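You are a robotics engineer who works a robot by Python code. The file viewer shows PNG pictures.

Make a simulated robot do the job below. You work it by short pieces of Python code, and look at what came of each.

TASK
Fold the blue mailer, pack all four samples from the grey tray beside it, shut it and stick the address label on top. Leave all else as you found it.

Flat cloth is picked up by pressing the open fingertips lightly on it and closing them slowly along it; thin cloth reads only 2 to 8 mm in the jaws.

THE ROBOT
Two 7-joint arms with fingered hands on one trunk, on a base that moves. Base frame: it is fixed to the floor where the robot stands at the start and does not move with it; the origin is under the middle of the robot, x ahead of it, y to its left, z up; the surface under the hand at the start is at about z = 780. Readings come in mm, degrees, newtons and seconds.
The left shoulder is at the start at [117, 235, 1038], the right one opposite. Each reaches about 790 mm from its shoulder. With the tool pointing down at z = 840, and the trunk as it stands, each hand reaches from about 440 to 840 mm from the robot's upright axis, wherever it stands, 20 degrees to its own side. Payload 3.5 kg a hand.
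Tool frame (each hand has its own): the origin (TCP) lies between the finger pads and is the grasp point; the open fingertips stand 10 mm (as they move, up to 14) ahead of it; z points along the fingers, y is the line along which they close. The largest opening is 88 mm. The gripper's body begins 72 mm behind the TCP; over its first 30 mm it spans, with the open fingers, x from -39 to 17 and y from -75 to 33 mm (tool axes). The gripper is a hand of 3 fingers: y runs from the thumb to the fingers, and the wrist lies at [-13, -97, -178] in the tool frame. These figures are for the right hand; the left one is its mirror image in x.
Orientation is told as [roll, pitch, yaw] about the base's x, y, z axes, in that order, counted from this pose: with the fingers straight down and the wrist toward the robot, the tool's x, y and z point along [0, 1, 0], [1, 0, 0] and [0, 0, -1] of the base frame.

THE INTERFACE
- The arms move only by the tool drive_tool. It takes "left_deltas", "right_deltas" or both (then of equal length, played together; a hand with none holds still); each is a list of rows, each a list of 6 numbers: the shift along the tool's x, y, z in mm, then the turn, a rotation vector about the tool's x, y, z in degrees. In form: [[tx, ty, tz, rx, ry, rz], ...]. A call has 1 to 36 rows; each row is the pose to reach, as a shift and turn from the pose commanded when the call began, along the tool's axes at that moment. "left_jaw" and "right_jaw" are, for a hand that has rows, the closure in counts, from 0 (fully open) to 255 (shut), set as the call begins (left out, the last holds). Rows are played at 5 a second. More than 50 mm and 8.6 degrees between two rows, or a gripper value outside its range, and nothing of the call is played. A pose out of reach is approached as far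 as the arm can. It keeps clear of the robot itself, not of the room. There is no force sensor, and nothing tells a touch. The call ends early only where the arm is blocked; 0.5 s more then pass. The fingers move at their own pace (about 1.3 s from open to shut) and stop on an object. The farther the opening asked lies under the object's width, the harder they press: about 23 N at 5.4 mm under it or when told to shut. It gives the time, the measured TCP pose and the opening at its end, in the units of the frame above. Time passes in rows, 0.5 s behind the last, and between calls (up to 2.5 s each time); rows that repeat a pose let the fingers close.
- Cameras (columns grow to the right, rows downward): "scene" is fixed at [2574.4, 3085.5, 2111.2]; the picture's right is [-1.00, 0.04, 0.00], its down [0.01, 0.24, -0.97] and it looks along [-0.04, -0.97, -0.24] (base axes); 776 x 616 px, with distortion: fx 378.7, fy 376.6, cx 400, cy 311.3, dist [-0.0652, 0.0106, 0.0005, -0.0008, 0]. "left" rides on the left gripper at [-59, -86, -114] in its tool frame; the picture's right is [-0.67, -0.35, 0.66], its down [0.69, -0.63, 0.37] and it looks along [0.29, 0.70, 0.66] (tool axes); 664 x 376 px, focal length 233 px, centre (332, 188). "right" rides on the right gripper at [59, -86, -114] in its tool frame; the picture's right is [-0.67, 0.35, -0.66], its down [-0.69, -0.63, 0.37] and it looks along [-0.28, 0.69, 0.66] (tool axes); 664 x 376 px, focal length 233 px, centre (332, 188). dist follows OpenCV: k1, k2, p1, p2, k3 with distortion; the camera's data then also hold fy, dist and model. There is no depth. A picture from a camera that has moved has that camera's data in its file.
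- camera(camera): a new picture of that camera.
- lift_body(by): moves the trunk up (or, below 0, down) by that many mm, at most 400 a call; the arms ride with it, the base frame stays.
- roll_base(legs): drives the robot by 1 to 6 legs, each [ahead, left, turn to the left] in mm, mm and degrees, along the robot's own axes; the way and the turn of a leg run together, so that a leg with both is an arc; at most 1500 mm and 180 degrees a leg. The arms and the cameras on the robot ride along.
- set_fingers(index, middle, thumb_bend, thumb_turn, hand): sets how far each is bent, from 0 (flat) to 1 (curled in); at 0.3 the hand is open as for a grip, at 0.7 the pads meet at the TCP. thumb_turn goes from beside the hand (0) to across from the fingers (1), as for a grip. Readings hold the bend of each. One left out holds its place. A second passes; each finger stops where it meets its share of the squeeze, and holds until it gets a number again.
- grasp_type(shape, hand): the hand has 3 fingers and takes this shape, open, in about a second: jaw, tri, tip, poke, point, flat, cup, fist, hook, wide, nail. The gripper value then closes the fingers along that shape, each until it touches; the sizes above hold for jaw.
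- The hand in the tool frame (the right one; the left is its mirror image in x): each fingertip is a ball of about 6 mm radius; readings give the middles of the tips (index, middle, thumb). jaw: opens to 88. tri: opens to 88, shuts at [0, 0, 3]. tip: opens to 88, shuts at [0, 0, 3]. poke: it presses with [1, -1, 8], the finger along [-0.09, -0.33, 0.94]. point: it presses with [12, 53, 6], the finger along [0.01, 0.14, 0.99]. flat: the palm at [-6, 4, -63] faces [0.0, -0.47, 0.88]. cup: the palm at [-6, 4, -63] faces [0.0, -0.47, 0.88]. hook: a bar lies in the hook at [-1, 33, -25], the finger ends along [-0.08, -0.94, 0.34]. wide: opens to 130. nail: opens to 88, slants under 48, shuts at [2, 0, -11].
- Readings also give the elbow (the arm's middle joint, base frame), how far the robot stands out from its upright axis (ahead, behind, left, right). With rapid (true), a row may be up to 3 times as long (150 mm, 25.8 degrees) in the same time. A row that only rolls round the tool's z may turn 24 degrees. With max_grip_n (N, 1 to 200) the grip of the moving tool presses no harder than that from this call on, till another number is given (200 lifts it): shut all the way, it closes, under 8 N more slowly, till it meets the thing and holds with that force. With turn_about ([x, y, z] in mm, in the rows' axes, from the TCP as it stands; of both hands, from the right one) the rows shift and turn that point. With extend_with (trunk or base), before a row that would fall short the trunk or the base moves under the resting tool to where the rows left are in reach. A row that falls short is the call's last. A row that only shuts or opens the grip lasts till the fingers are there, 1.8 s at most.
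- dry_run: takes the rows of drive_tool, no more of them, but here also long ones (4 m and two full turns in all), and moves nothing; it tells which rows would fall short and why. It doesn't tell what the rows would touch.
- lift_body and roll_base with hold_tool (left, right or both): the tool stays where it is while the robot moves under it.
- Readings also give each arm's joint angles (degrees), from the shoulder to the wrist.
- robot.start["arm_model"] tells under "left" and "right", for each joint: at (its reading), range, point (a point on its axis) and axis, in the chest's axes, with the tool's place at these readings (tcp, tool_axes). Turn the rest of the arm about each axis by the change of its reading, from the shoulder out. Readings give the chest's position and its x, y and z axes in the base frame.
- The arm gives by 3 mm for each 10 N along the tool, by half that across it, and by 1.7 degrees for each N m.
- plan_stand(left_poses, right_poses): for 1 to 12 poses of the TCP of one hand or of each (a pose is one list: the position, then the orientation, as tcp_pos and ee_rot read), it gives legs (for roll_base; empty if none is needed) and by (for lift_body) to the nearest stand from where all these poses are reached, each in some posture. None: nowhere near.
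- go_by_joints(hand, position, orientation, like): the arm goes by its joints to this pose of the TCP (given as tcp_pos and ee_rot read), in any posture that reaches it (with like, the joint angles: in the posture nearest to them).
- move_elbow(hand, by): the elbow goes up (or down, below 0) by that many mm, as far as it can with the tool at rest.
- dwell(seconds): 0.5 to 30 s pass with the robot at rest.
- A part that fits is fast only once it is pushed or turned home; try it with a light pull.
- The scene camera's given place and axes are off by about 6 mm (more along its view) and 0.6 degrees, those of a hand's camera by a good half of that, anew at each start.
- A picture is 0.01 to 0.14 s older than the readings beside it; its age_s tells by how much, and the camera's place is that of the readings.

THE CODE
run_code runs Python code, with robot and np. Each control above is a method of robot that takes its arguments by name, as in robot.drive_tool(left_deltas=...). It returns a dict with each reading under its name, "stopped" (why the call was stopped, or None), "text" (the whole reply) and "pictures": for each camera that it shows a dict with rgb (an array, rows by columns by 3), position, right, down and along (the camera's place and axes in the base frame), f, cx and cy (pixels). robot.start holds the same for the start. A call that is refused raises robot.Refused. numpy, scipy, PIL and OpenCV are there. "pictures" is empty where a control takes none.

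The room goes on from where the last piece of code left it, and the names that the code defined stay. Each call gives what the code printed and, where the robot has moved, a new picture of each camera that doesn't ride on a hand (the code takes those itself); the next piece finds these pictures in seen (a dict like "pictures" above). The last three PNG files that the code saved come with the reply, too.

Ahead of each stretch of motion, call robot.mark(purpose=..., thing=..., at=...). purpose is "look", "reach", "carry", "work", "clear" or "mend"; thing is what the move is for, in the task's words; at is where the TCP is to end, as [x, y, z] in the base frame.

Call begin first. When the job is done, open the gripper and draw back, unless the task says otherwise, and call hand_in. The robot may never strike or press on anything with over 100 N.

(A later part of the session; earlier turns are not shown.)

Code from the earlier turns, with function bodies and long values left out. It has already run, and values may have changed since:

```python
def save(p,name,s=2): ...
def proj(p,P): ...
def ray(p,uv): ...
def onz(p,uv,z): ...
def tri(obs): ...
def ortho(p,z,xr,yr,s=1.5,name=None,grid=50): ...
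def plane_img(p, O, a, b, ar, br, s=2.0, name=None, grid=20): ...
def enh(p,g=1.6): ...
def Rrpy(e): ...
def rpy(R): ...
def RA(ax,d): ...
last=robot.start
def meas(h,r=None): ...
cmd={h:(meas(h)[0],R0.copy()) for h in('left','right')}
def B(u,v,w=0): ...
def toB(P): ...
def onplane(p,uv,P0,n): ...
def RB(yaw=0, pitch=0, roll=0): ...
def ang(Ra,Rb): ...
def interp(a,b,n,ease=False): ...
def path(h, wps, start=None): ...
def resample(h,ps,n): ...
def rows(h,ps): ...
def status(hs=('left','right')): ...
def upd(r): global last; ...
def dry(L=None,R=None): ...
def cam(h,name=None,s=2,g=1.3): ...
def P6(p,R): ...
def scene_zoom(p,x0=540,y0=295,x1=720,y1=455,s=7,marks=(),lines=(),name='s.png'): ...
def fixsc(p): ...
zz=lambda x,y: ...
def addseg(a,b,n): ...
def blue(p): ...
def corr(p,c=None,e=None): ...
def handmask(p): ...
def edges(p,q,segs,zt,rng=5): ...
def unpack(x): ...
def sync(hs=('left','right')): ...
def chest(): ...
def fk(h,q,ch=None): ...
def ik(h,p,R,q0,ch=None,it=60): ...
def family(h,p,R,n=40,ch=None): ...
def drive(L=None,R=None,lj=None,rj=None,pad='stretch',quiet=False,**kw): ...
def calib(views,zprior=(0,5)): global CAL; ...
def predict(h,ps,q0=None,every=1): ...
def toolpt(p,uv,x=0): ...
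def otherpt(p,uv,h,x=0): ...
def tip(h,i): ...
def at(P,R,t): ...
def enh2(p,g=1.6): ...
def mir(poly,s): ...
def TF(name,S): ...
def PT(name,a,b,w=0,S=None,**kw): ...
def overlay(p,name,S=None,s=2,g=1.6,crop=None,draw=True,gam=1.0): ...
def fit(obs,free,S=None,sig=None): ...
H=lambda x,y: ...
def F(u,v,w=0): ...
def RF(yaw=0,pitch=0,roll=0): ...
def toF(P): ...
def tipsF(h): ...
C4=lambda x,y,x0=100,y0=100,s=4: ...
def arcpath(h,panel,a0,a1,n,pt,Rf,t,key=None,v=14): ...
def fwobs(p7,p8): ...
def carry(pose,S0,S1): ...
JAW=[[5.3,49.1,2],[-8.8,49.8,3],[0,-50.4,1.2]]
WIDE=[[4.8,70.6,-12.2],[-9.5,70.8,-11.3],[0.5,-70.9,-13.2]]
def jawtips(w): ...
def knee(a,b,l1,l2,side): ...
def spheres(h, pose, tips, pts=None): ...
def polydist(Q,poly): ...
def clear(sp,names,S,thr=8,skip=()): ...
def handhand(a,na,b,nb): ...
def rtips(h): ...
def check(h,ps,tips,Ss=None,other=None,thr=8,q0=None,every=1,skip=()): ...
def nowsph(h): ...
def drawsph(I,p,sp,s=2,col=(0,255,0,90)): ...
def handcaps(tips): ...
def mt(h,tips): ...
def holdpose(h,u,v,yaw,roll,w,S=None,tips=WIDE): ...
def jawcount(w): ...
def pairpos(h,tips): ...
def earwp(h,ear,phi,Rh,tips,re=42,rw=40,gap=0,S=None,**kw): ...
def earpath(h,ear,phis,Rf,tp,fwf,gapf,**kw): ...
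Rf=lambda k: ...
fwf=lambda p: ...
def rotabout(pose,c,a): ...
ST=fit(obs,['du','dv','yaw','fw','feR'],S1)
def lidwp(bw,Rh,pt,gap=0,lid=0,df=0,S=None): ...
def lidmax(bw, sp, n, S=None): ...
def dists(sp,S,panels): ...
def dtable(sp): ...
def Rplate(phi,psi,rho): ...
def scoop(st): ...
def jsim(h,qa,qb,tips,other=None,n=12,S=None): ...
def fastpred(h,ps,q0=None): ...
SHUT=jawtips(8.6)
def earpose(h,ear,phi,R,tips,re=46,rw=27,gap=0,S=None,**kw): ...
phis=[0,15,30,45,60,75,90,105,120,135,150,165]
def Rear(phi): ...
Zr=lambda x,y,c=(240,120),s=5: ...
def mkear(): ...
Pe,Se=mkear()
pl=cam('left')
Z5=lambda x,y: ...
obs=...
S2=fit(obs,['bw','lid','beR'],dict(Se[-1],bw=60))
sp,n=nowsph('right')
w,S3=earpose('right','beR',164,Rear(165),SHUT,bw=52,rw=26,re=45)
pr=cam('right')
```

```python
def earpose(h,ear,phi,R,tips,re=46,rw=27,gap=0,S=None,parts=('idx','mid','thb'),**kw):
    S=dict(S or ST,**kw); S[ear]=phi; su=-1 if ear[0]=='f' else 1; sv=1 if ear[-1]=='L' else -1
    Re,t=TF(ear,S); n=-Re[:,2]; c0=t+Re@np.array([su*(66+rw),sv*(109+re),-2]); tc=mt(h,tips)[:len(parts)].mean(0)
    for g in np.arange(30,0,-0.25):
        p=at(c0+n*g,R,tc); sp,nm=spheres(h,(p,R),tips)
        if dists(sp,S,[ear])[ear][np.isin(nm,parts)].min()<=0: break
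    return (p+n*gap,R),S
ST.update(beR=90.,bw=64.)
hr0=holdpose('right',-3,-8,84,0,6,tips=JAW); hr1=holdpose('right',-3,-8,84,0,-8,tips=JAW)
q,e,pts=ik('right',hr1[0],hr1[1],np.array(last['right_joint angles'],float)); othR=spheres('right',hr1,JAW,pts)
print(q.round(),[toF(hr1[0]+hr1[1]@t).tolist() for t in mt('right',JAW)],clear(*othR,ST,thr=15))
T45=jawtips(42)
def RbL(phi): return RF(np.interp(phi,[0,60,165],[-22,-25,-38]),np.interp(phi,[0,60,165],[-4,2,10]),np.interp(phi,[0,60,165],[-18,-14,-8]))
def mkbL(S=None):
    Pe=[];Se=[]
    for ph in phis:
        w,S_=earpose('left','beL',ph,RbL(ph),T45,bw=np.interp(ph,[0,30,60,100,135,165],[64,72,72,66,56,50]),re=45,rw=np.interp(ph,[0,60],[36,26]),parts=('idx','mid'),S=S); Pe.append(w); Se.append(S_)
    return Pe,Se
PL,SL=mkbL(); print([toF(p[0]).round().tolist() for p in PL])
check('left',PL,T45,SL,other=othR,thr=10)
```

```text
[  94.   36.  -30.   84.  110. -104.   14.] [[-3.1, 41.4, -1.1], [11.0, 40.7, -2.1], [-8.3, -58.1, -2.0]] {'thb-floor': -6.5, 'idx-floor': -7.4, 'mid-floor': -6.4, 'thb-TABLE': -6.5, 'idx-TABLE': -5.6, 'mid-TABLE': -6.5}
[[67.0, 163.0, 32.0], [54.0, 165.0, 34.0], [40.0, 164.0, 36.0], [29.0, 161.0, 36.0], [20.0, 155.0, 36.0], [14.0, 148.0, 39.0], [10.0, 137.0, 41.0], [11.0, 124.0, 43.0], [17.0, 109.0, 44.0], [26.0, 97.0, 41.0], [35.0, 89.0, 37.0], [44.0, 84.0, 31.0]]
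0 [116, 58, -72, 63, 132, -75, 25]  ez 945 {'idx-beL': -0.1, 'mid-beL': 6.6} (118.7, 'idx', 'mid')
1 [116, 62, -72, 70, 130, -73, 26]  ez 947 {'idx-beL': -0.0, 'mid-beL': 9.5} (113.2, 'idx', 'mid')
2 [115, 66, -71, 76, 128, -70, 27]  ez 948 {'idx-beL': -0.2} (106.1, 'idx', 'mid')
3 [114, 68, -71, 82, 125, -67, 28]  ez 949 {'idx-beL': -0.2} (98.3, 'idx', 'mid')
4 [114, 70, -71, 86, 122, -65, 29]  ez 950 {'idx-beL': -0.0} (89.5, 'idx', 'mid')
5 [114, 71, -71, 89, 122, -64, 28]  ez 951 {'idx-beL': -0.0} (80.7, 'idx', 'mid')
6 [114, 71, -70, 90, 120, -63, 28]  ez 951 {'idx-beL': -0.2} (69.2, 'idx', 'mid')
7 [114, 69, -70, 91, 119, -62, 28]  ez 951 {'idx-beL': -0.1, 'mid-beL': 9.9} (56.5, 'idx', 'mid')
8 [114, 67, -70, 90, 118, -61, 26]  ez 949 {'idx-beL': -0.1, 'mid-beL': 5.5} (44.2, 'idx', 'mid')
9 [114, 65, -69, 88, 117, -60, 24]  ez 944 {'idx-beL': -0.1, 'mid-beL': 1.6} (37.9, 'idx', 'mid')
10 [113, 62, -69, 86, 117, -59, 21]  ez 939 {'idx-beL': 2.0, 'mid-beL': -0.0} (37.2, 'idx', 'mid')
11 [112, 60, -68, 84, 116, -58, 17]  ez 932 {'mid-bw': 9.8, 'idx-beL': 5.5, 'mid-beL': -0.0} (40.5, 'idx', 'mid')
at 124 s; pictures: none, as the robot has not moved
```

```python
def sim2(L,R,tL,tR,S=None,thr=6,every=1,pad='stretch'):
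    n=max(len(L),len(R))
    L=resample('left',L,n) if pad=='stretch' else L+[L[-1]]*(n-len(L)); R=resample('right',R,n) if pad=='stretch' else R+[R[-1]]*(n-len(R))
    ql=np.array(last['left_joint angles'],float); qr=np.array(last['right_joint angles'],float)
    for i in range(n):
        ql,el,pl_=ik('left',*L[i],ql); qr,er,pr_=ik('right',*R[i],qr)
        if i%every and i!=n-1 and el<1 and er<1: continue
        S_=(S(i) if callable(S) else S) or ST
        a=spheres('left',L[i],tL(i) if callable(tL) else tL,pl_); b=spheres('right',R[i],tR(i) if callable(tR) else tR,pr_)
        print(i,'L',clear(*a,S_,thr),('IKL%.0f'%el) if el>1 else '','R',clear(*b,S_,thr),('IKR%.0f'%er) if er>1 else '',handhand(*a,*b))
R1=path('right',[(Pe[10][0],Pe[10][1],18),(Pe[9][0],Pe[9][1],18),(Pe[8][0]+[0,0,3],Pe[8][1],18),(F(26,-121,52),Pe[7][1],18),(F(22,-128,72),RF(84,18,-3),20)])
c0=dict(cmd); cmd['right']=R1[-1]
hl=cmd['left']
L2=path('left',[(hl[0]+[0,0,35],None,35),(F(-10,30,85),RF(-62,0,5),40),(F(40,130,100),RF(-36,-2,-12),45),(F(72,168,84),RbL(0),35),(PL[0][0]+F(7,2,12)-F(0,0,0),RbL(0),25)])
R2=path('right',[(F(15,-128,90),RF(84,12,0),12),(F(5,-85,98),RF(84,5,0),20),(hr0[0]+[0,0,70],hr0[1],35),(hr0[0],hr0[1],30),(hr1[0],hr1[1],5)])
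print(len(R1),len(L2),len(R2))
mix=lambda a,b,t:(np.array(a)*(1-min(t,1))+np.array(b)*min(t,1)).tolist()
sim2(L2,R2,lambda i:mix(WIDE,T45,i/5),lambda i:mix(SHUT,JAW,i/5),thr=10)
cmd.update(c0)
```

```text
8 11 14
0 L {'idx-feR': 7.3}  R {'mid-beR': 5.7}  (40.1, 'mid', 'idx')
1 L {}  R {}  (38.6, 'mid', 'idx')
2 L {}  R {}  (31.2, 'idx', 'idx')
3 L {}  R {}  (27.9, 'idx', 'idx')
4 L {}  R {}  (36.7, 'idx', 'mid')
5 L {}  R {}  (38.6, 'idx', 'mid')
6 L {}  R {}  (41.1, 'idx', 'mid')
7 L {}  R {}  (49.3, 'idx', 'mid')
8 L {}  R {}  (72.3, 'idx', 'mid')
9 L {}  R {}  (96.4, 'idx', 'mid')
10 L {'mid-dfL': 5.3}  R {'thb-floor': 5.5, 'idx-floor': 6.4, 'mid-floor': 5.4, 'thb-TABLE': 7.5, 'idx-TABLE': 8.4, 'mid-TABLE': 7.4}  (122.0, 'idx', 'mid')
11 L {'idx-beL': 9.5, 'idx-dfL': 2.1, 'mid-dfL': 6.7}  R {'thb-floor': 0.8, 'idx-floor': 1.8, 'mid-floor': 0.8, 'thb-TABLE': 2.8, 'idx-TABLE': 3.8, 'mid-TABLE': 2.8}  (129.5, 'idx', 'mid')
12 L {'idx-beL': -4.7, 'mid-beL': 2.3, 'idx-dfL': 0.4}  R {'thb-floor': -3.8, 'idx-floor': -2.9, 'mid-floor': -3.9, 'thb-TABLE': -1.8, 'idx-TABLE': -0.9, 'mid-TABLE': -1.9}  (126.8, 'idx', 'mid')
13 L {'idx-beL': 1.0, 'mid-beL': 7.6, 'idx-dfL': 4.9}  R {'thb-floor': -6.5, 'idx-floor': -7.4, 'mid-floor': -6.4, 'thb-TABLE': -6.5, 'idx-TABLE': -5.6, 'mid-TABLE': -6.5}  (124.9, 'idx', 'mid')
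at 124 s; pictures: none, as the robot has not moved
```

```python
robot.mark(purpose='clear',thing='blue mailer: back right ear',at=[float(x) for x in R1[-1][0]])
r=drive(R=R1,quiet=True)
pr=cam('right'); overlay(pr,'r0.png',g=1.3)
L2=path('left',[(hl[0]+[0,0,35],None,35),(F(-10,30,85),RF(-62,0,5),40),(F(30,130,100),RF(-38,-2,-6),45),(F(58,192,72),RF(-24,-4,-10),35)])
sim2(L2,R2,lambda i:mix(WIDE,T45,i/5),lambda i:mix(SHUT,JAW,i/5),thr=10,every=2)
robot.mark(purpose='reach',thing='blue mailer: back left ear',at=[float(x) for x in PL[0][0]])
r=drive(L=L2,R=R2,lj=173,rj=0)
pr=cam('right'); pl=cam('left')
overlay(pr,'r.png',g=1.3); overlay(pl,'l.png',g=1.3)
print(tipsF('left'),tipsF('right'),last['left_fingertips'])
```

```text
{"right joints allow a turn about the tool's z of": [130.0, -50.0]}
0 L {'idx-feR': 7.4}  R {'mid-beR': 5.7}  (41.2, 'mid', 'idx')
2 L {}  R {}  (29.9, 'idx', 'idx')
4 L {}  R {}  (27.8, 'idx', 'mid')
6 L {}  R {}  (19.9, 'idx', 'mid')
8 L {}  R {}  (47.8, 'idx', 'mid')
10 L {}  R {'thb-floor': 5.5, 'idx-floor': 6.4, 'mid-floor': 5.4, 'thb-TABLE': 7.5, 'idx-TABLE': 8.4, 'mid-TABLE': 7.4}  (95.2, 'idx', 'mid')
12 L {}  R {'thb-floor': -3.8, 'idx-floor': -2.9, 'mid-floor': -3.9, 'thb-TABLE': -1.8, 'idx-TABLE': -0.9, 'mid-TABLE': -1.9}  (126.9, 'idx', 'mid')
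13 L {}  R {'thb-floor': -6.5, 'idx-floor': -7.4, 'mid-floor': -6.4, 'thb-TABLE': -6.5, 'idx-TABLE': -5.6, 'mid-TABLE': -6.5}  (143.3, 'idx', 'mid')
{"left joints allow a turn about the tool's z of": [40.0, -110.0], "right joints allow a turn about the tool's z of": [150.0, -70.0]}
t 130.4
left B [ 35.4 111.8  71.3] err(B) [-1.7 -0.9 -0.7] aerr [ 0.2 -0.  -0.1] w 41.6 tips [[56.9, 95.7, 66.5], [62.3, 109.1, 65.2], [9.8, 123.4, 70.4]] q [122.0, 63.0, -73.0, 67.0, 130.0, -81.0, 25.0] elb [434.0, 382.0, 972.0]
right B [-28.3 -85.3   8.8] err(B) [-0.6  0.8  8.7] aerr [ 0.7 -0.5 -0.1] w 88.0 tips [[-26.8, -34.8, 7.9], [-11.5, -35.7, 6.6], [-35.0, -135.9, 6.5]] q [95.0, 38.0, -32.0, 86.0, 111.0, -102.0, 15.0] elb [465.0, -306.0, 827.0]
[[78.2, 175.4, 66.5], [83.3, 188.8, 65.2], [30.5, 202.2, 70.4]] [[-3.0, 43.2, 7.9], [12.2, 42.7, 6.6], [-9.3, -58.0, 6.5]] [[-4.8, 26.6, 3.8], [9.6, 25.9, 2.7], [0.1, -28.0, 2.9]]
at 130 s; pictures: scene, r0.png, r.png, l.png
```

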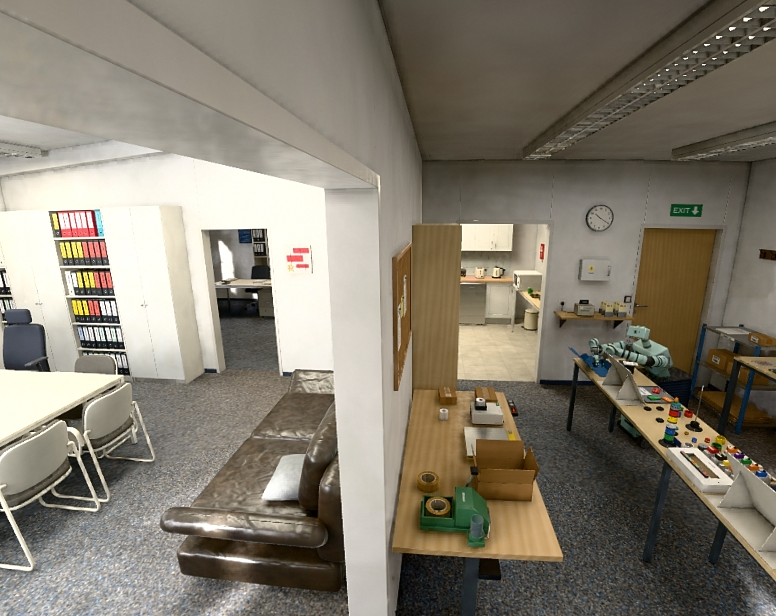

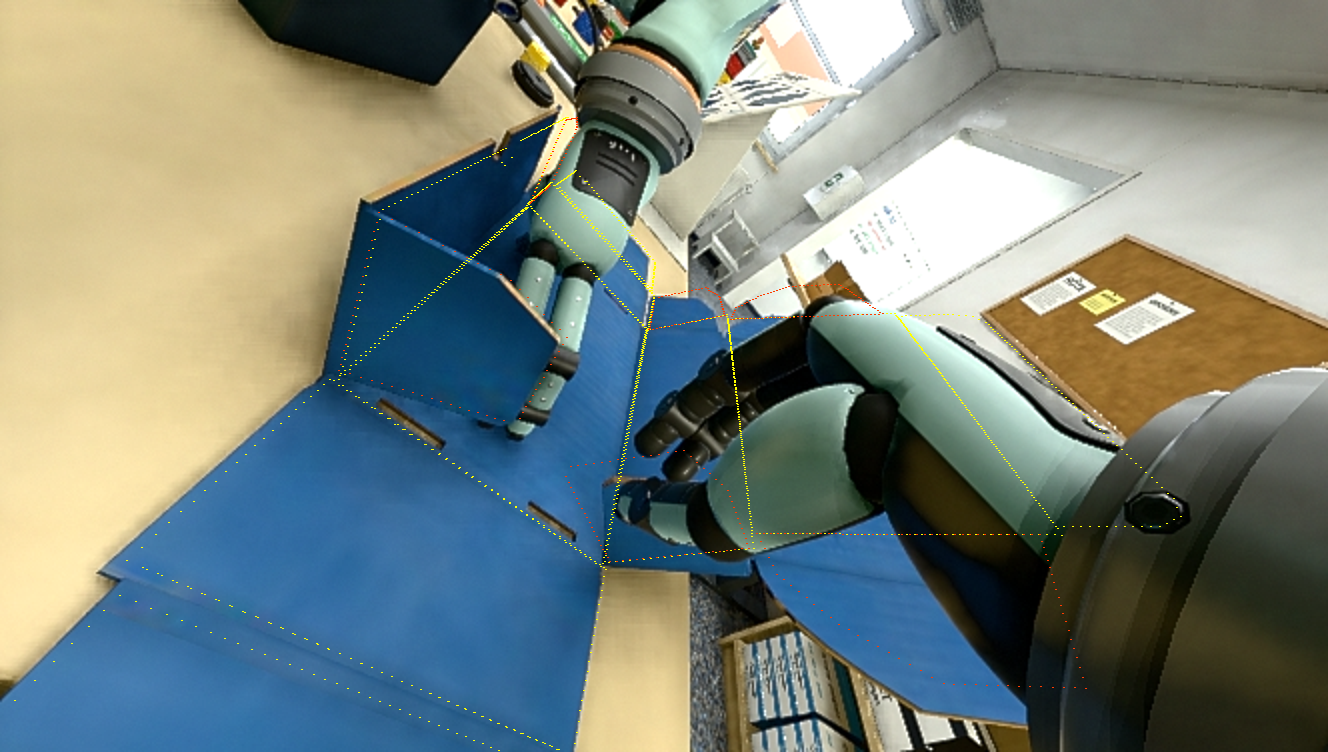

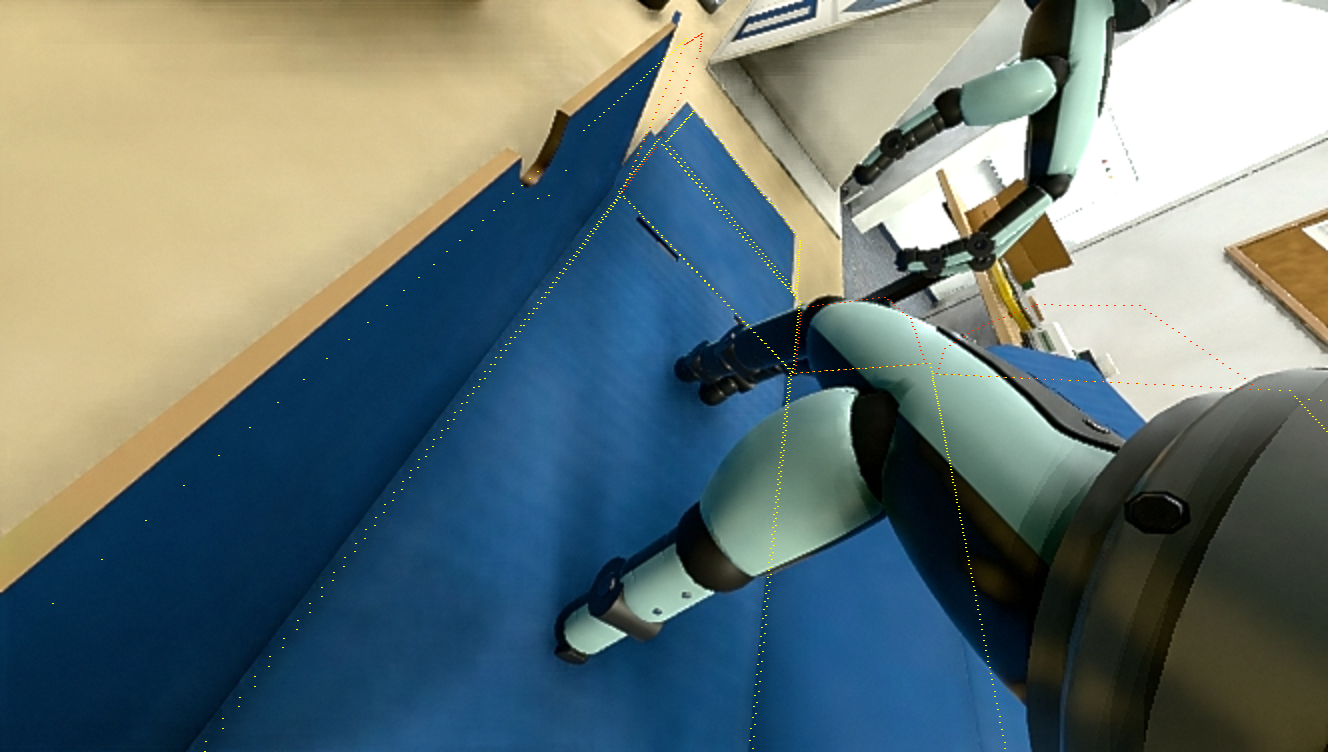

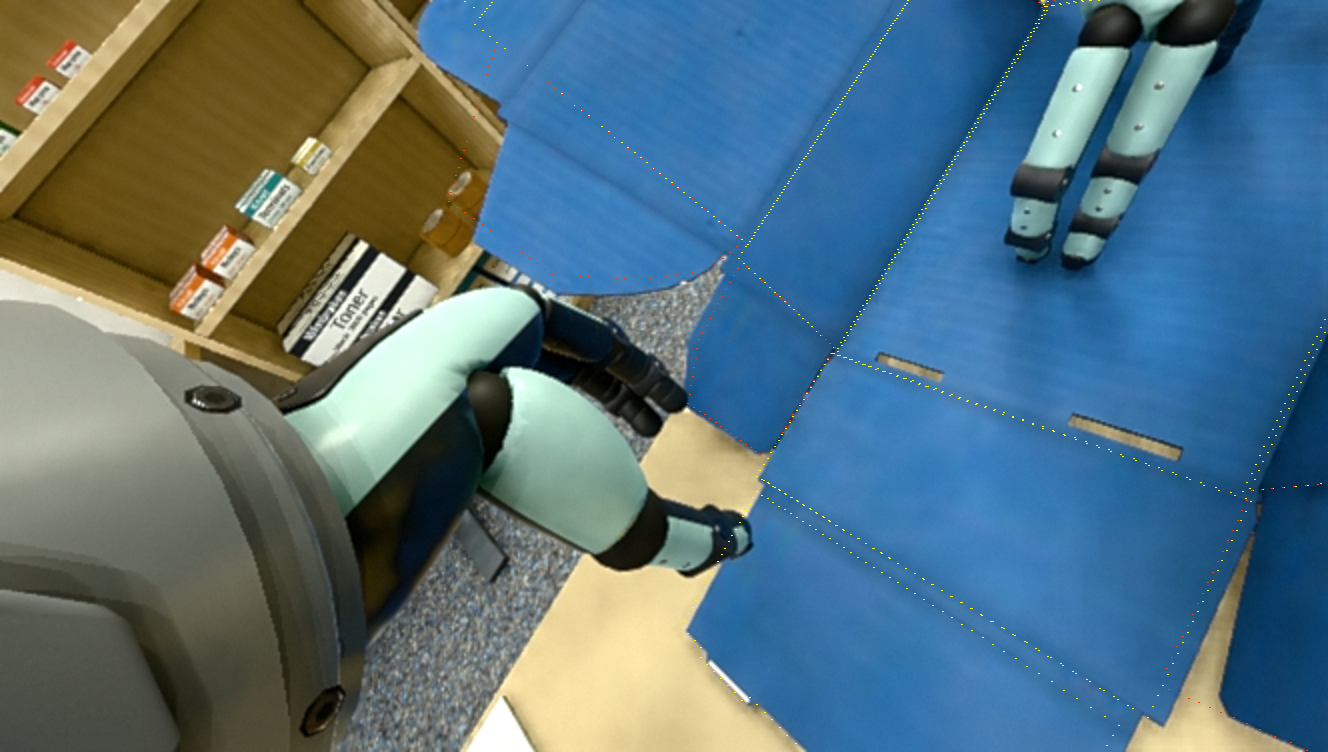

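```python
obs=[(pl,H(733,256),'bw',(135,105)),(pl,H(476,243),'dfL',(236,160)),(pl,H(508,124),'dfL',(255,101.5)),(pl,H(687,631),'iwL',(60,253)),(pl,H(760,480),'owL',(67,180)),(pl,H(1165,726),'owL',(-67,180)),
(pl,H(880,352),'floor',(49,104)),(pl,H(1183,449),'floor',(-49,104)),(pl,H(690,405),'beL',(118,171)),(pl,H(757,452),'beL',(73,171)),(pl,H(1222,705),'feL',(-71,169)),
(pr,H(687,104),'iwL',(-60,253)),(pr,H(794,234),'iwL',(60,253)),(pr,H(520,160),'fw',(-134,-11)),(pr,H(569,117),'fw',(-134,11)),(pr,H(0,592),'fw',(-134,-109),(-134,-11)),(pr,H(675,30),'fw',(-134,109)),
(pr,H(190,750),'floor',(-66,-109),(-66,109)),(pr,H(450,410),'floor',(-66,-109),(-66,109))]
S1=fit(obs,['du','dv','yaw','bw','lid','fw','feL','beL'],dict(ST,bw=56))
overlay(pl,'l.png',S=S1,g=1.3); overlay(pr,'r.png',S=S1,g=1.3)
```

```text
{'du': np.float64(-26.0), 'dv': np.float64(-78.3), 'yaw': np.float64(-0.6), 'bw': np.float64(54.4), 'lid': np.float64(-18.4), 'fw': np.float64(70.2), 'feL': np.float64(-7.3), 'beL': np.float64(-3.0)} res [ 0.4  0.9 -0.1 -0.6  4.3 -1.7 -0.2  1.7  0.6  0.1 -0.4 -0.8  0.2  1.4
  1.6  1.8 -3.8 -0.6  1.6  2.1 -0.5  1.1  1.5  1.1  1.3  1.2 -0.9  0.6
 -1.   1.8 -0.3  0.6 -0.3 -1.1 -0.1]
at 130 s; pictures: l.png, r.png
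```

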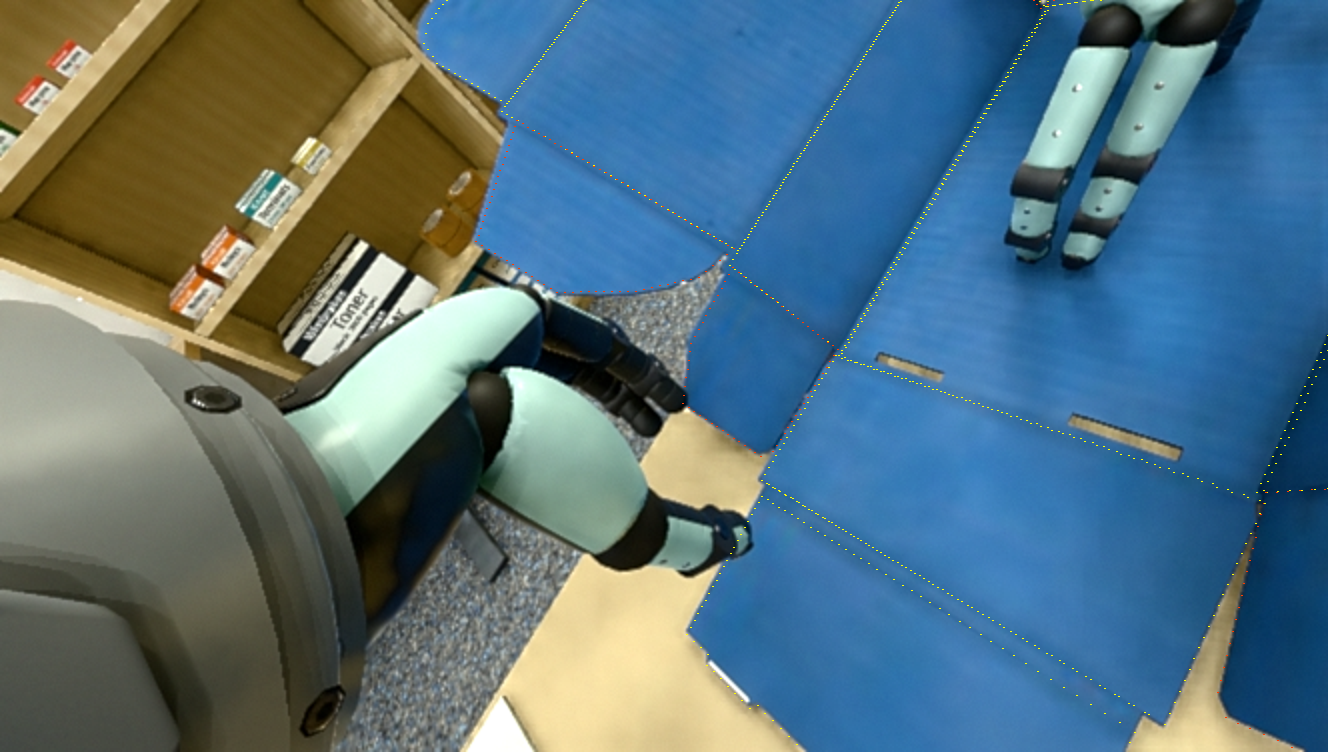

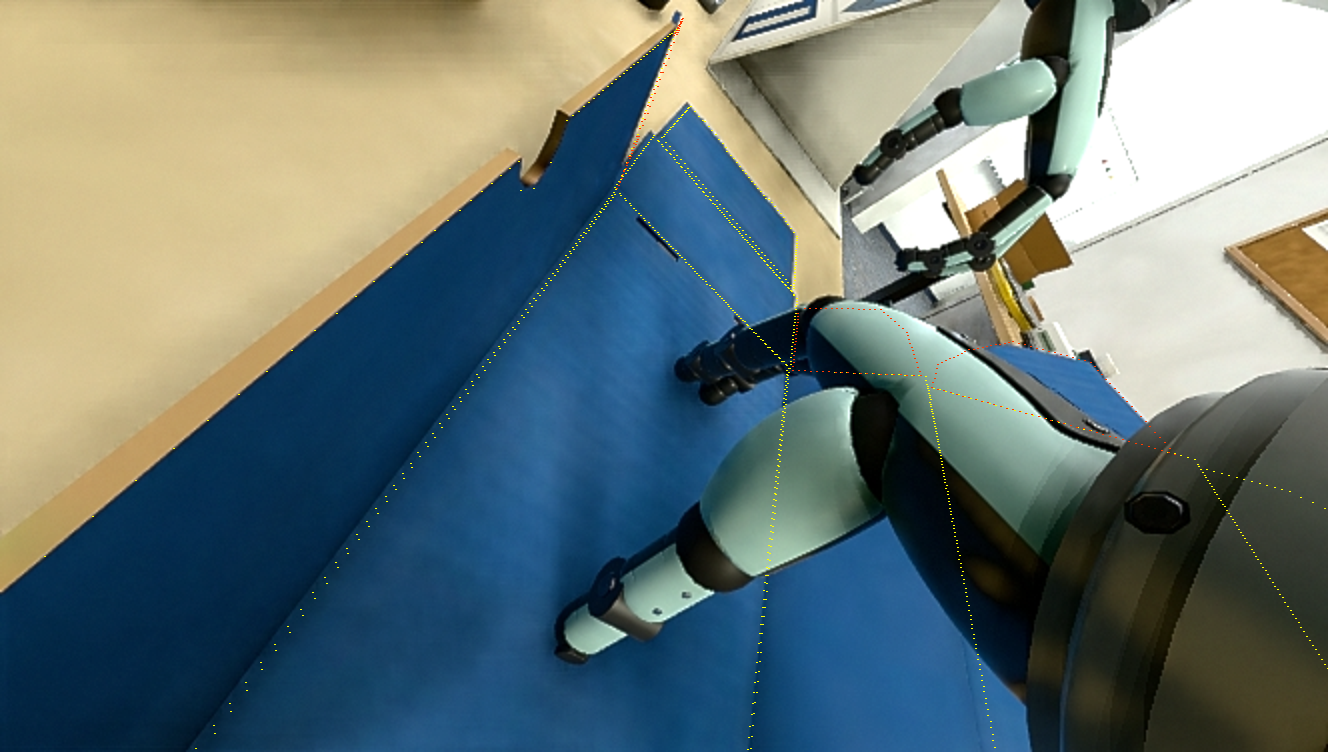

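```python
ST.update({k:S1[k] for k in ['du','dv','yaw','bw','lid','fw','feL','beL']})
def RbL(phi): return RF(np.interp(phi,[0,60,165],[-22,-25,-38]),np.interp(phi,[0,60,165],[-8,0,10]),np.interp(phi,[0,60,165],[-16,-14,-8]))
def mkbL(S=None):
    Pe=[];Se=[]
    for ph in phis:
        w,S_=earpose('left','beL',ph,RbL(ph),T45,bw=np.interp(ph,[0,30,60,100,135,165],[55,62,66,64,55,49]),re=np.interp(ph,[0,60],[49,45]),rw=np.interp(ph,[0,60],[36,26]),parts=('idx','mid'),S=S); Pe.append(w); Se.append(S_)
    return Pe,Se
PL,SL=mkbL(); print([toF(p[0]).round().tolist() for p in PL])
p0=toF(PL[0][0])
appL=path('left',[(F(p0[0]+2,198,42),RbL(0),22),(F(p0[0]+6,188,p0[2]),None,16),(F(p0[0]+6,p0[1]+2,p0[2]),None,14)])
check('left',appL,T45,thr=8)
check('left',PL,T45,SL,other=nowsph('right'),thr=8)
```

```text
[[72.0, 167.0, 28.0], [60.0, 168.0, 33.0], [47.0, 167.0, 36.0], [35.0, 163.0, 38.0], [24.0, 156.0, 38.0], [17.0, 149.0, 41.0], [12.0, 138.0, 44.0], [12.0, 124.0, 45.0], [18.0, 109.0, 45.0], [27.0, 97.0, 42.0], [36.0, 89.0, 37.0], [45.0, 84.0, 31.0]]
0 [121, 59, -74, 59, 133, -83, 24]  ez 963 {} 
1 [119, 57, -74, 53, 136, -85, 23]  ez 955 {'idx-beL': 4.5} 
2 [119, 56, -74, 54, 135, -83, 23]  ez 952 {'idx-beL': 0.6} 
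3 [118, 55, -74, 54, 135, -82, 23]  ez 949 {'idx-beL': 2.4} 
4 [119, 55, -74, 55, 134, -82, 24]  ez 950 {'idx-beL': 2.5} 
5 [119, 54, -75, 55, 134, -81, 25]  ez 950 {'idx-beL': 2.8} 
0 [119, 56, -75, 59, 133, -80, 26]  ez 951 {'idx-beL': -0.0, 'mid-beL': 7.7} (123.3, 'idx', 'mid')
1 [118, 60, -74, 66, 131, -77, 27]  ez 953 {'idx-beL': -0.0} (118.4, 'idx', 'mid')
2 [117, 64, -74, 73, 129, -74, 28]  ez 954 {'idx-beL': -0.1} (111.4, 'idx', 'mid')
3 [117, 67, -73, 79, 127, -71, 29]  ez 955 {'idx-beL': -0.0} (103.5, 'idx', 'mid')
4 [116, 69, -73, 84, 124, -67, 30]  ez 956 {'idx-beL': -0.2} (93.2, 'idx', 'mid')
5 [116, 70, -72, 87, 123, -66, 30]  ez 956 {'idx-beL': -0.1} (83.3, 'idx', 'mid')
6 [116, 70, -72, 90, 122, -64, 29]  ez 956 {'idx-beL': -0.1} (71.1, 'idx', 'mid')
7 [116, 69, -71, 91, 120, -63, 29]  ez 956 {'idx-beL': -0.0} (57.4, 'idx', 'mid')
8 [116, 67, -71, 90, 118, -61, 28]  ez 953 {'idx-beL': -0.1, 'mid-beL': 5.5} (44.3, 'idx', 'mid')
9 [115, 65, -71, 88, 117, -60, 25]  ez 948 {'idx-beL': -0.1, 'mid-beL': 1.6} (37.4, 'idx', 'mid')
10 [114, 63, -70, 86, 116, -58, 22]  ez 942 {'idx-beL': 1.7, 'mid-beL': -0.2} (36.8, 'idx', 'mid')
11 [113, 61, -69, 85, 116, -57, 18]  ez 935 {'idx-beL': 5.2, 'mid-beL': -0.2} (40.5, 'idx', 'mid')
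at 130 s; pictures: none, as the robot has not moved
```

```python
appL=path('left',[(F(p0[0]+3,204,44),RbL(0),22),(F(p0[0]+9,196,p0[2]),None,16),(F(p0[0]+7,p0[1]+3,p0[2]),None,16)])
check('left',appL,T45,thr=12)
robot.mark(purpose='work',thing='blue mailer: fold the back left ear in',at=[float(x) for x in PL[-1][0]])
r=drive(L=appL+path('left',[(p,R,16) for p,R in PL[:8]],start=appL[-1]))
pr=cam('right'); pl=cam('left')
overlay(pr,'r.png',S=SL[7],g=1.3); overlay(pl,'l.png',S=SL[7],g=1.3)
print(tipsF('left'),tipsF('right'))
```

```text
0 [121, 59, -73, 59, 134, -83, 23]  ez 964 {} 
1 [120, 57, -73, 52, 137, -85, 22]  ez 956 {'idx-beL': 10.6, 'fore-CARD': 11.6, 'wrist-CARD': 11.4} 
2 [119, 56, -74, 52, 136, -84, 21]  ez 952 {'idx-beL': 7.4} 
3 [118, 55, -74, 51, 136, -83, 21]  ez 948 {'idx-beL': 8.2} 
4 [119, 55, -74, 53, 135, -82, 23]  ez 949 {'idx-beL': 3.9} 
5 [119, 54, -75, 55, 134, -81, 25]  ez 950 {'idx-beL': 3.6, 'mid-beL': 10.0} 
{"left joints allow a turn about the tool's z of": [70.0, -130.0]}
t 133.8
left B [-14.1  45.8  47.2] err(B) [-1.4 -0.3  2.3] aerr [-0.  -0.2 -0.2] w 41.3 tips [[5.2, 27.3, 46.3], [12.9, 39.8, 44.7], [-38.0, 59.8, 42.1]] q [116.0, 70.0, -72.0, 92.0, 120.0, -62.0, 29.0] elb [409.0, 417.0, 962.0]
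[[30.2, 105.8, 46.3], [37.7, 118.4, 44.7], [-13.3, 137.9, 42.1]] [[-1.1, 43.8, 8.1], [12.9, 43.1, 8.2], [-8.5, -57.3, 6.6]]
at 134 s; pictures: scene, r.png, l.png
```

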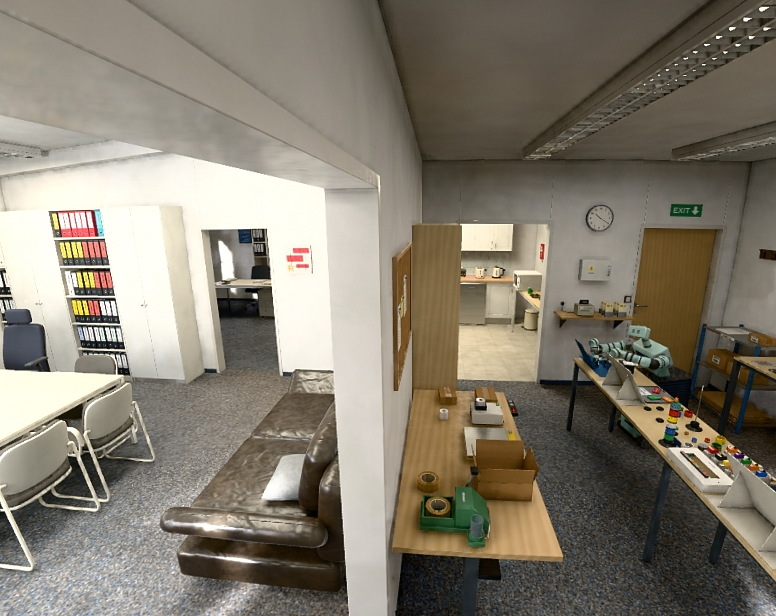

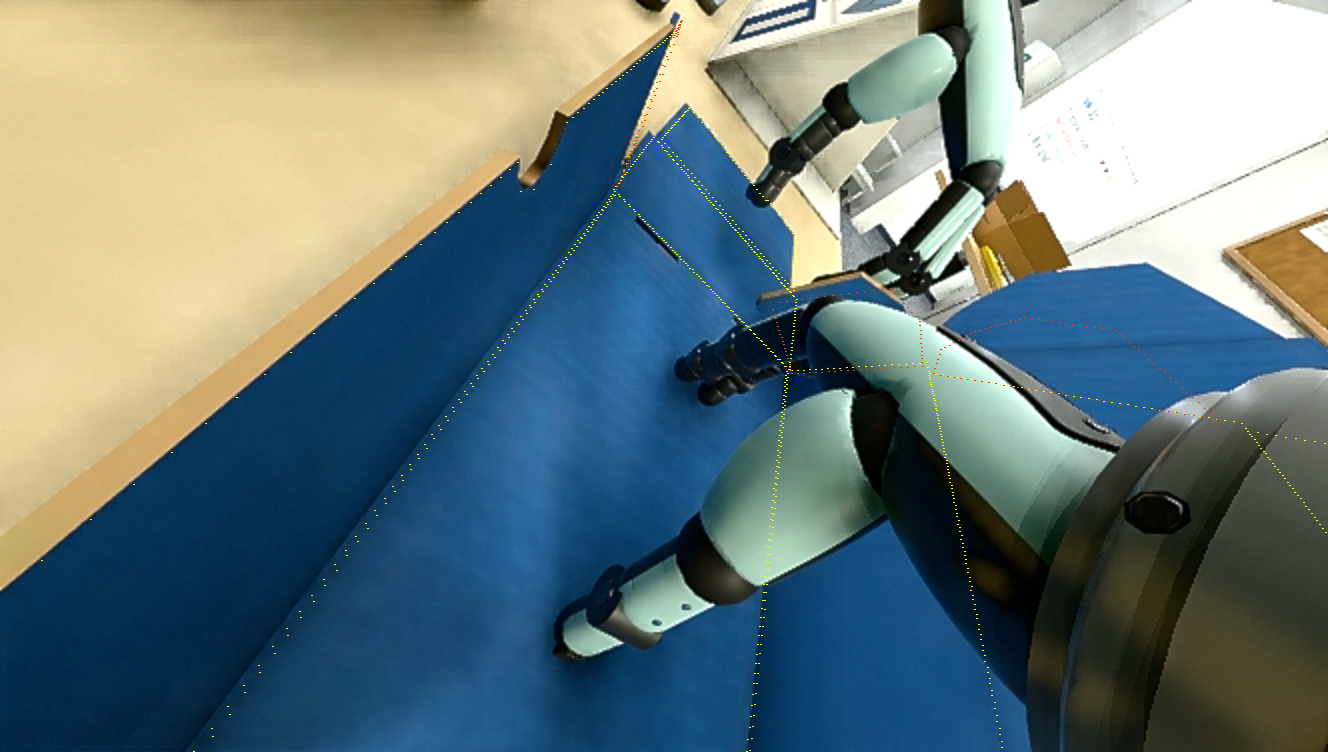

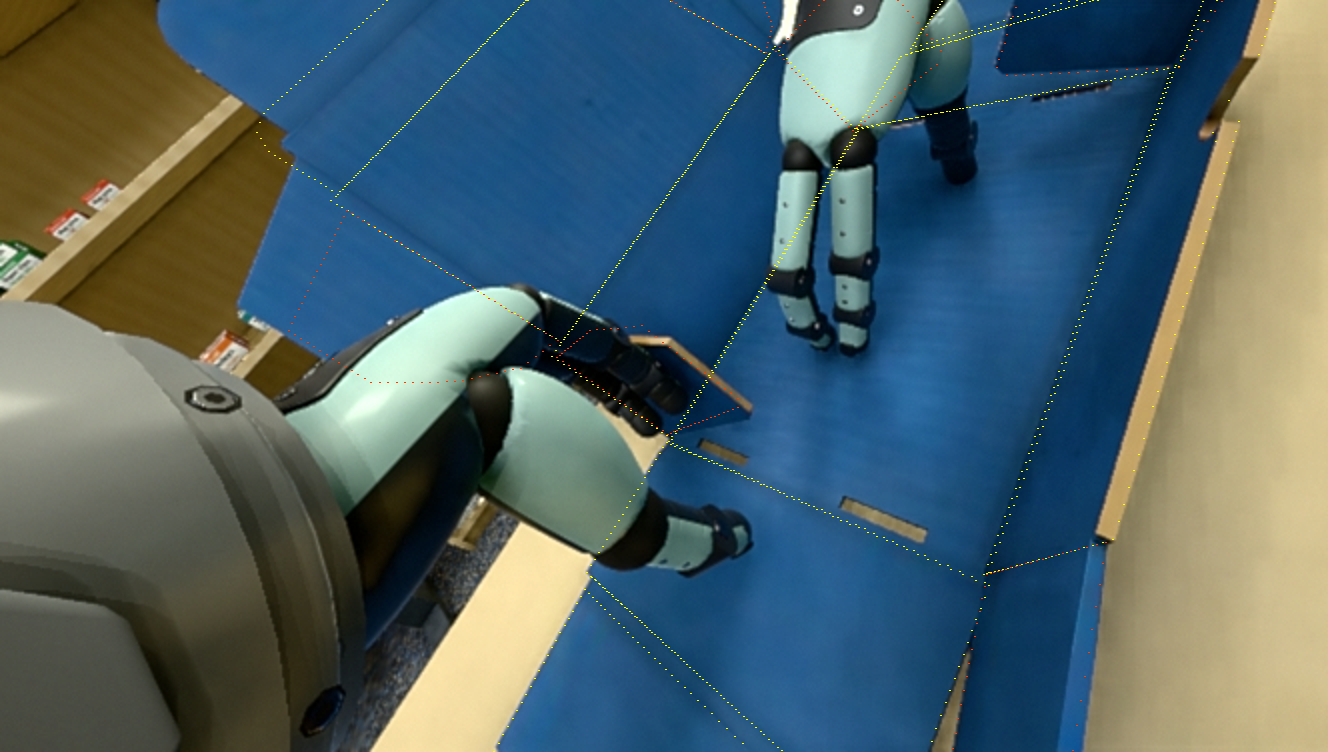

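```python
r=drive(L=path('left',[(p,R,12) for p,R in PL[8:]]))
pr=cam('right'); pl=cam('left')
overlay(pr,'r.png',S=SL[-1],g=1.3); overlay(pl,'l.png',S=SL[-1],g=1.5)
print(tipsF('left'),tipsF('right'))
```

```text
{"left joints allow a turn about the tool's z of": [70.0, -140.0]}
t 136.3
left B [18.8  3.5 32.7] err(B) [-0.9 -1.2  1.8] aerr [-0.  -0.1 -0. ] w 43.0 tips [[36.4, -17.3, 35.7], [46.4, -6.5, 33.9], [-2.5, 20.2, 24.9]] q [113.0, 62.0, -69.0, 86.0, 115.0, -57.0, 19.0] elb [438.0, 383.0, 940.0]
[[61.9, 61.6, 35.7], [71.7, 72.5, 33.9], [22.5, 98.7, 24.9]] [[-1.3, 43.5, 8.2], [12.7, 42.8, 8.2], [-8.7, -57.0, 7.4]]
at 137 s; pictures: scene, r.png, l.png
```

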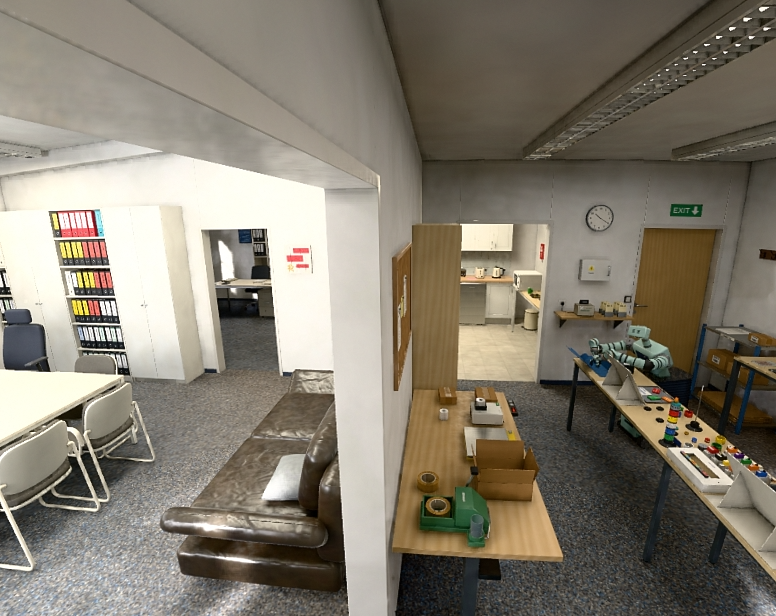

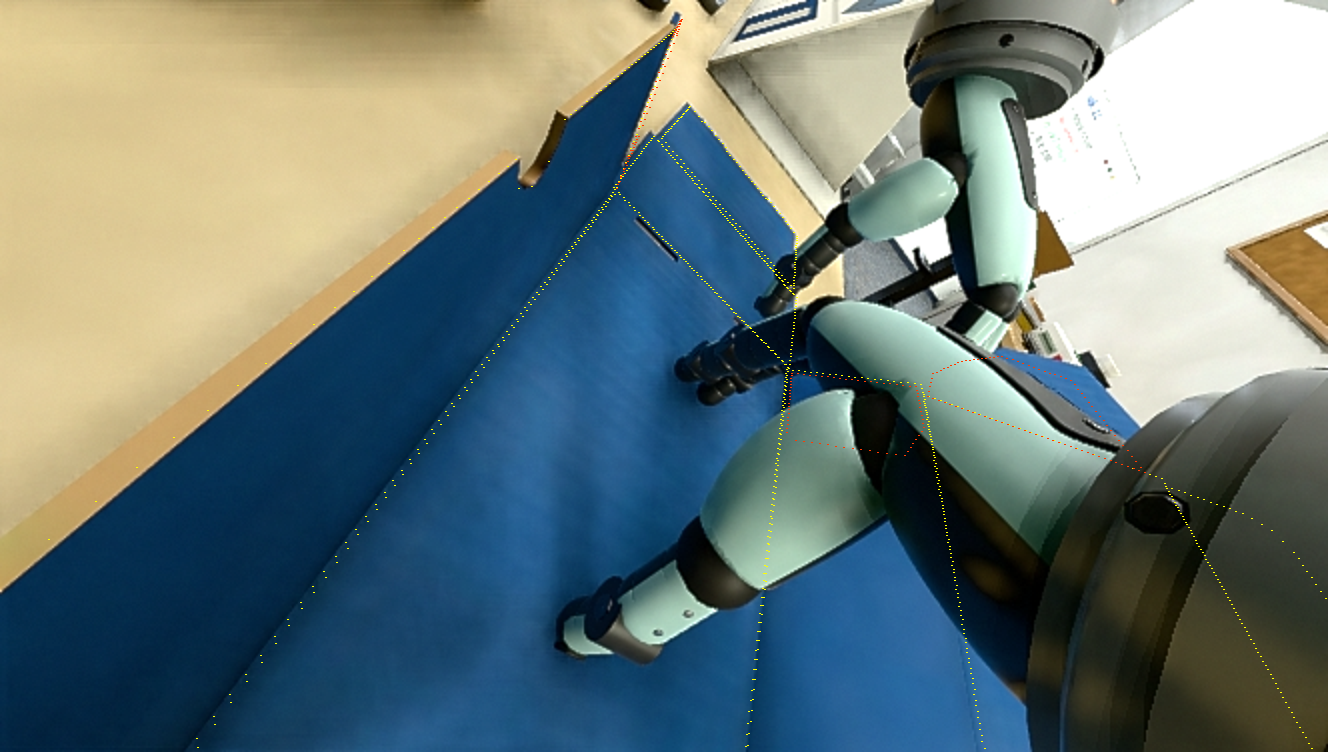

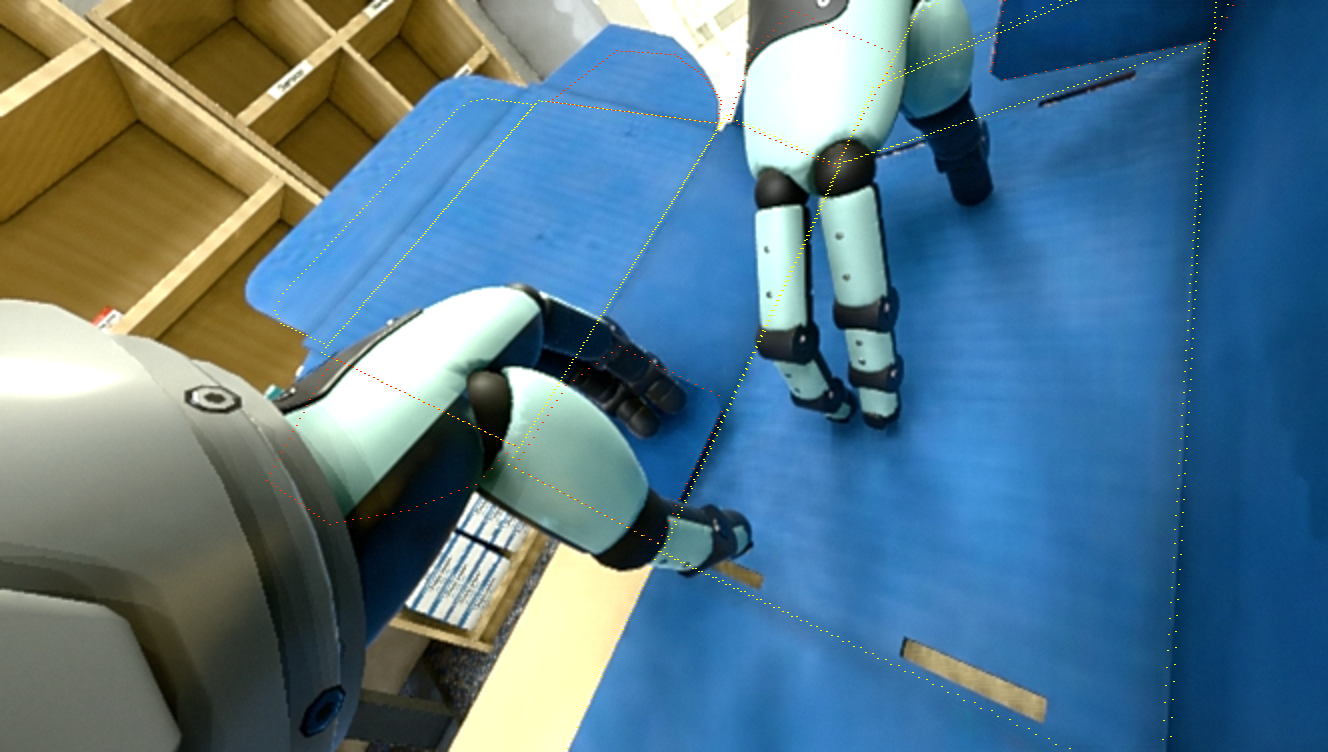

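```python
ST.update(beL=92.,bw=55.,lid=-13.)
T50=jawtips(50)
def RfL(phi): return RF(np.interp(phi,[0,60,130],[-25,-18,0]),np.interp(phi,[0,60,130],[26,20,15]),np.interp(phi,[0,60,130],[-10,-8,-2]))
phf=[-7,10,30,50,70,85,100,115,130]
def mkfL():
    Pe=[];Se=[]
    for ph in phf:
        w,S_=earpose('left','feL',ph,RfL(ph),T50,fw=np.interp(ph,[-7,30,70,130],[70,78,80,74]),re=np.interp(ph,[0,90,130],[46,46,48]),rw=np.interp(ph,[0,60],[34,28]),parts=('idx','mid')); Pe.append(w); Se.append(S_)
    return Pe,Se
PF,SF=mkfL(); print([toF(p[0]).round().tolist() for p in PF])
p0=toF(PF[0][0])
relL=path('left',[(PL[10][0],PL[10][1],16),(PL[9][0],PL[9][1],16),(PL[8][0],PL[8][1],16),(PL[7][0],PL[7][1],16),(F(4,142,50),RF(-28,8,-12),20)])
appF=path('left',[(F(-20,180,60),RF(-27,14,-11),40),(F(-70,208,52),RF(-26,22,-10),45),(F(p0[0]-8,202,p0[2]+6),RfL(0),40),(F(p0[0]-7,p0[1]+3,p0[2]),None,20)],start=relL[-1])
check('left',relL[-2:]+appF,T50,other=nowsph('right'),thr=12)
check('left',PF,T50,SF,other=nowsph('right'),thr=10)
```

```text
[[-132.0, 163.0, 10.0], [-110.0, 168.0, 18.0], [-89.0, 165.0, 22.0], [-75.0, 158.0, 24.0], [-63.0, 146.0, 26.0], [-58.0, 133.0, 28.0], [-55.0, 117.0, 31.0], [-56.0, 102.0, 32.0], [-61.0, 86.0, 33.0]]
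0 [114, 72, -70, 93, 118, -60, 29]  ez 957 {'idx-beL': -1.3, 'mid-beL': 10.2} (61.5, 'idx', 'mid')
1 [113, 75, -70, 96, 117, -57, 29]  ez 956 {'idx-beL': 8.5} (70.4, 'idx', 'mid')
2 [110, 80, -68, 100, 116, -53, 27]  ez 957 {} (89.3, 'idx', 'mid')
3 [108, 85, -67, 104, 115, -49, 25]  ez 958 {} (109.8, 'idx', 'mid')
4 [103, 93, -65, 112, 112, -41, 22]  ez 961 {} (127.5, 'idx', 'mid')
5 [98, 100, -64, 119, 111, -31, 18]  ez 968 {} (147.0, 'idx', 'idx')
6 [94, 107, -66, 128, 101, -21, 22]  ez 978 {'idx-feL': 11.9} (155.5, 'idx', 'idx')
7 [90, 113, -68, 136, 82, -12, 35]  ez 989 {'thb-TABLE': -3.8} (170.7, 'idx', 'idx')
8 [91, 111, -68, 138, 64, -15, 54]  ez 983 {'thb-TABLE': -6.5} (156.5, 'idx', 'idx')
9 [91, 107, -67, 140, 55, -20, 66]  ez 975 {'mid-feL': 7.0, 'cam-DISP': 4.9, 'thb-TABLE': -6.5} (143.1, 'idx', 'idx')
0 [91, 106, -66, 138, 56, -21, 66]  ez 971 {'idx-feL': 8.9, 'mid-feL': -0.2, 'cam-DISP': -0.1, 'thb-TABLE': -6.5} (135.9, 'idx', 'idx')
1 [94, 103, -66, 134, 66, -25, 59]  ez 967 {'idx-feL': 3.2, 'mid-feL': -0.1, 'cam-DISP': 9.7, 'thb-TABLE': -1.5} (126.1, 'idx', 'idx')
2 [97, 98, -66, 131, 70, -33, 61]  ez 960 {'idx-feL': -0.2, 'mid-feL': 2.0, 'thb-TABLE': 3.9} (112.4, 'idx', 'idx')
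3 [99, 93, -66, 129, 71, -41, 66]  ez 955 {'idx-feL': -0.2, 'mid-feL': 7.2, 'thb-TABLE': 6.6} (100.4, 'idx', 'idx')
4 [102, 88, -65, 128, 70, -51, 75]  ez 949 {'idx-feL': -0.2, 'thb-TABLE': 9.1} (85.8, 'idx', 'idx')
5 [105, 83, -66, 128, 70, -62, 84]  ez 948 {'idx-feL': -0.0} (74.2, 'idx', 'idx')
6 [108, 78, -67, 128, 71, -73, 93]  ez 948 {'thb-fw': 6.7, 'thb-feL': 8.0, 'idx-feL': -0.2} (60.6, 'idx', 'idx')
7 [112, 73, -69, 128, 74, -83, 102]  ez 952 {'thb-fw': 1.3, 'thb-feL': 2.5, 'idx-feL': -0.1} (48.0, 'idx', 'idx')
8 [115, 68, -71, 128, 78, -93, 112]  ez 958 {'thb-fw': 3.8, 'idx-feL': -0.0} (37.2, 'idx', 'idx')
at 137 s; pictures: none, as the robot has not moved
```

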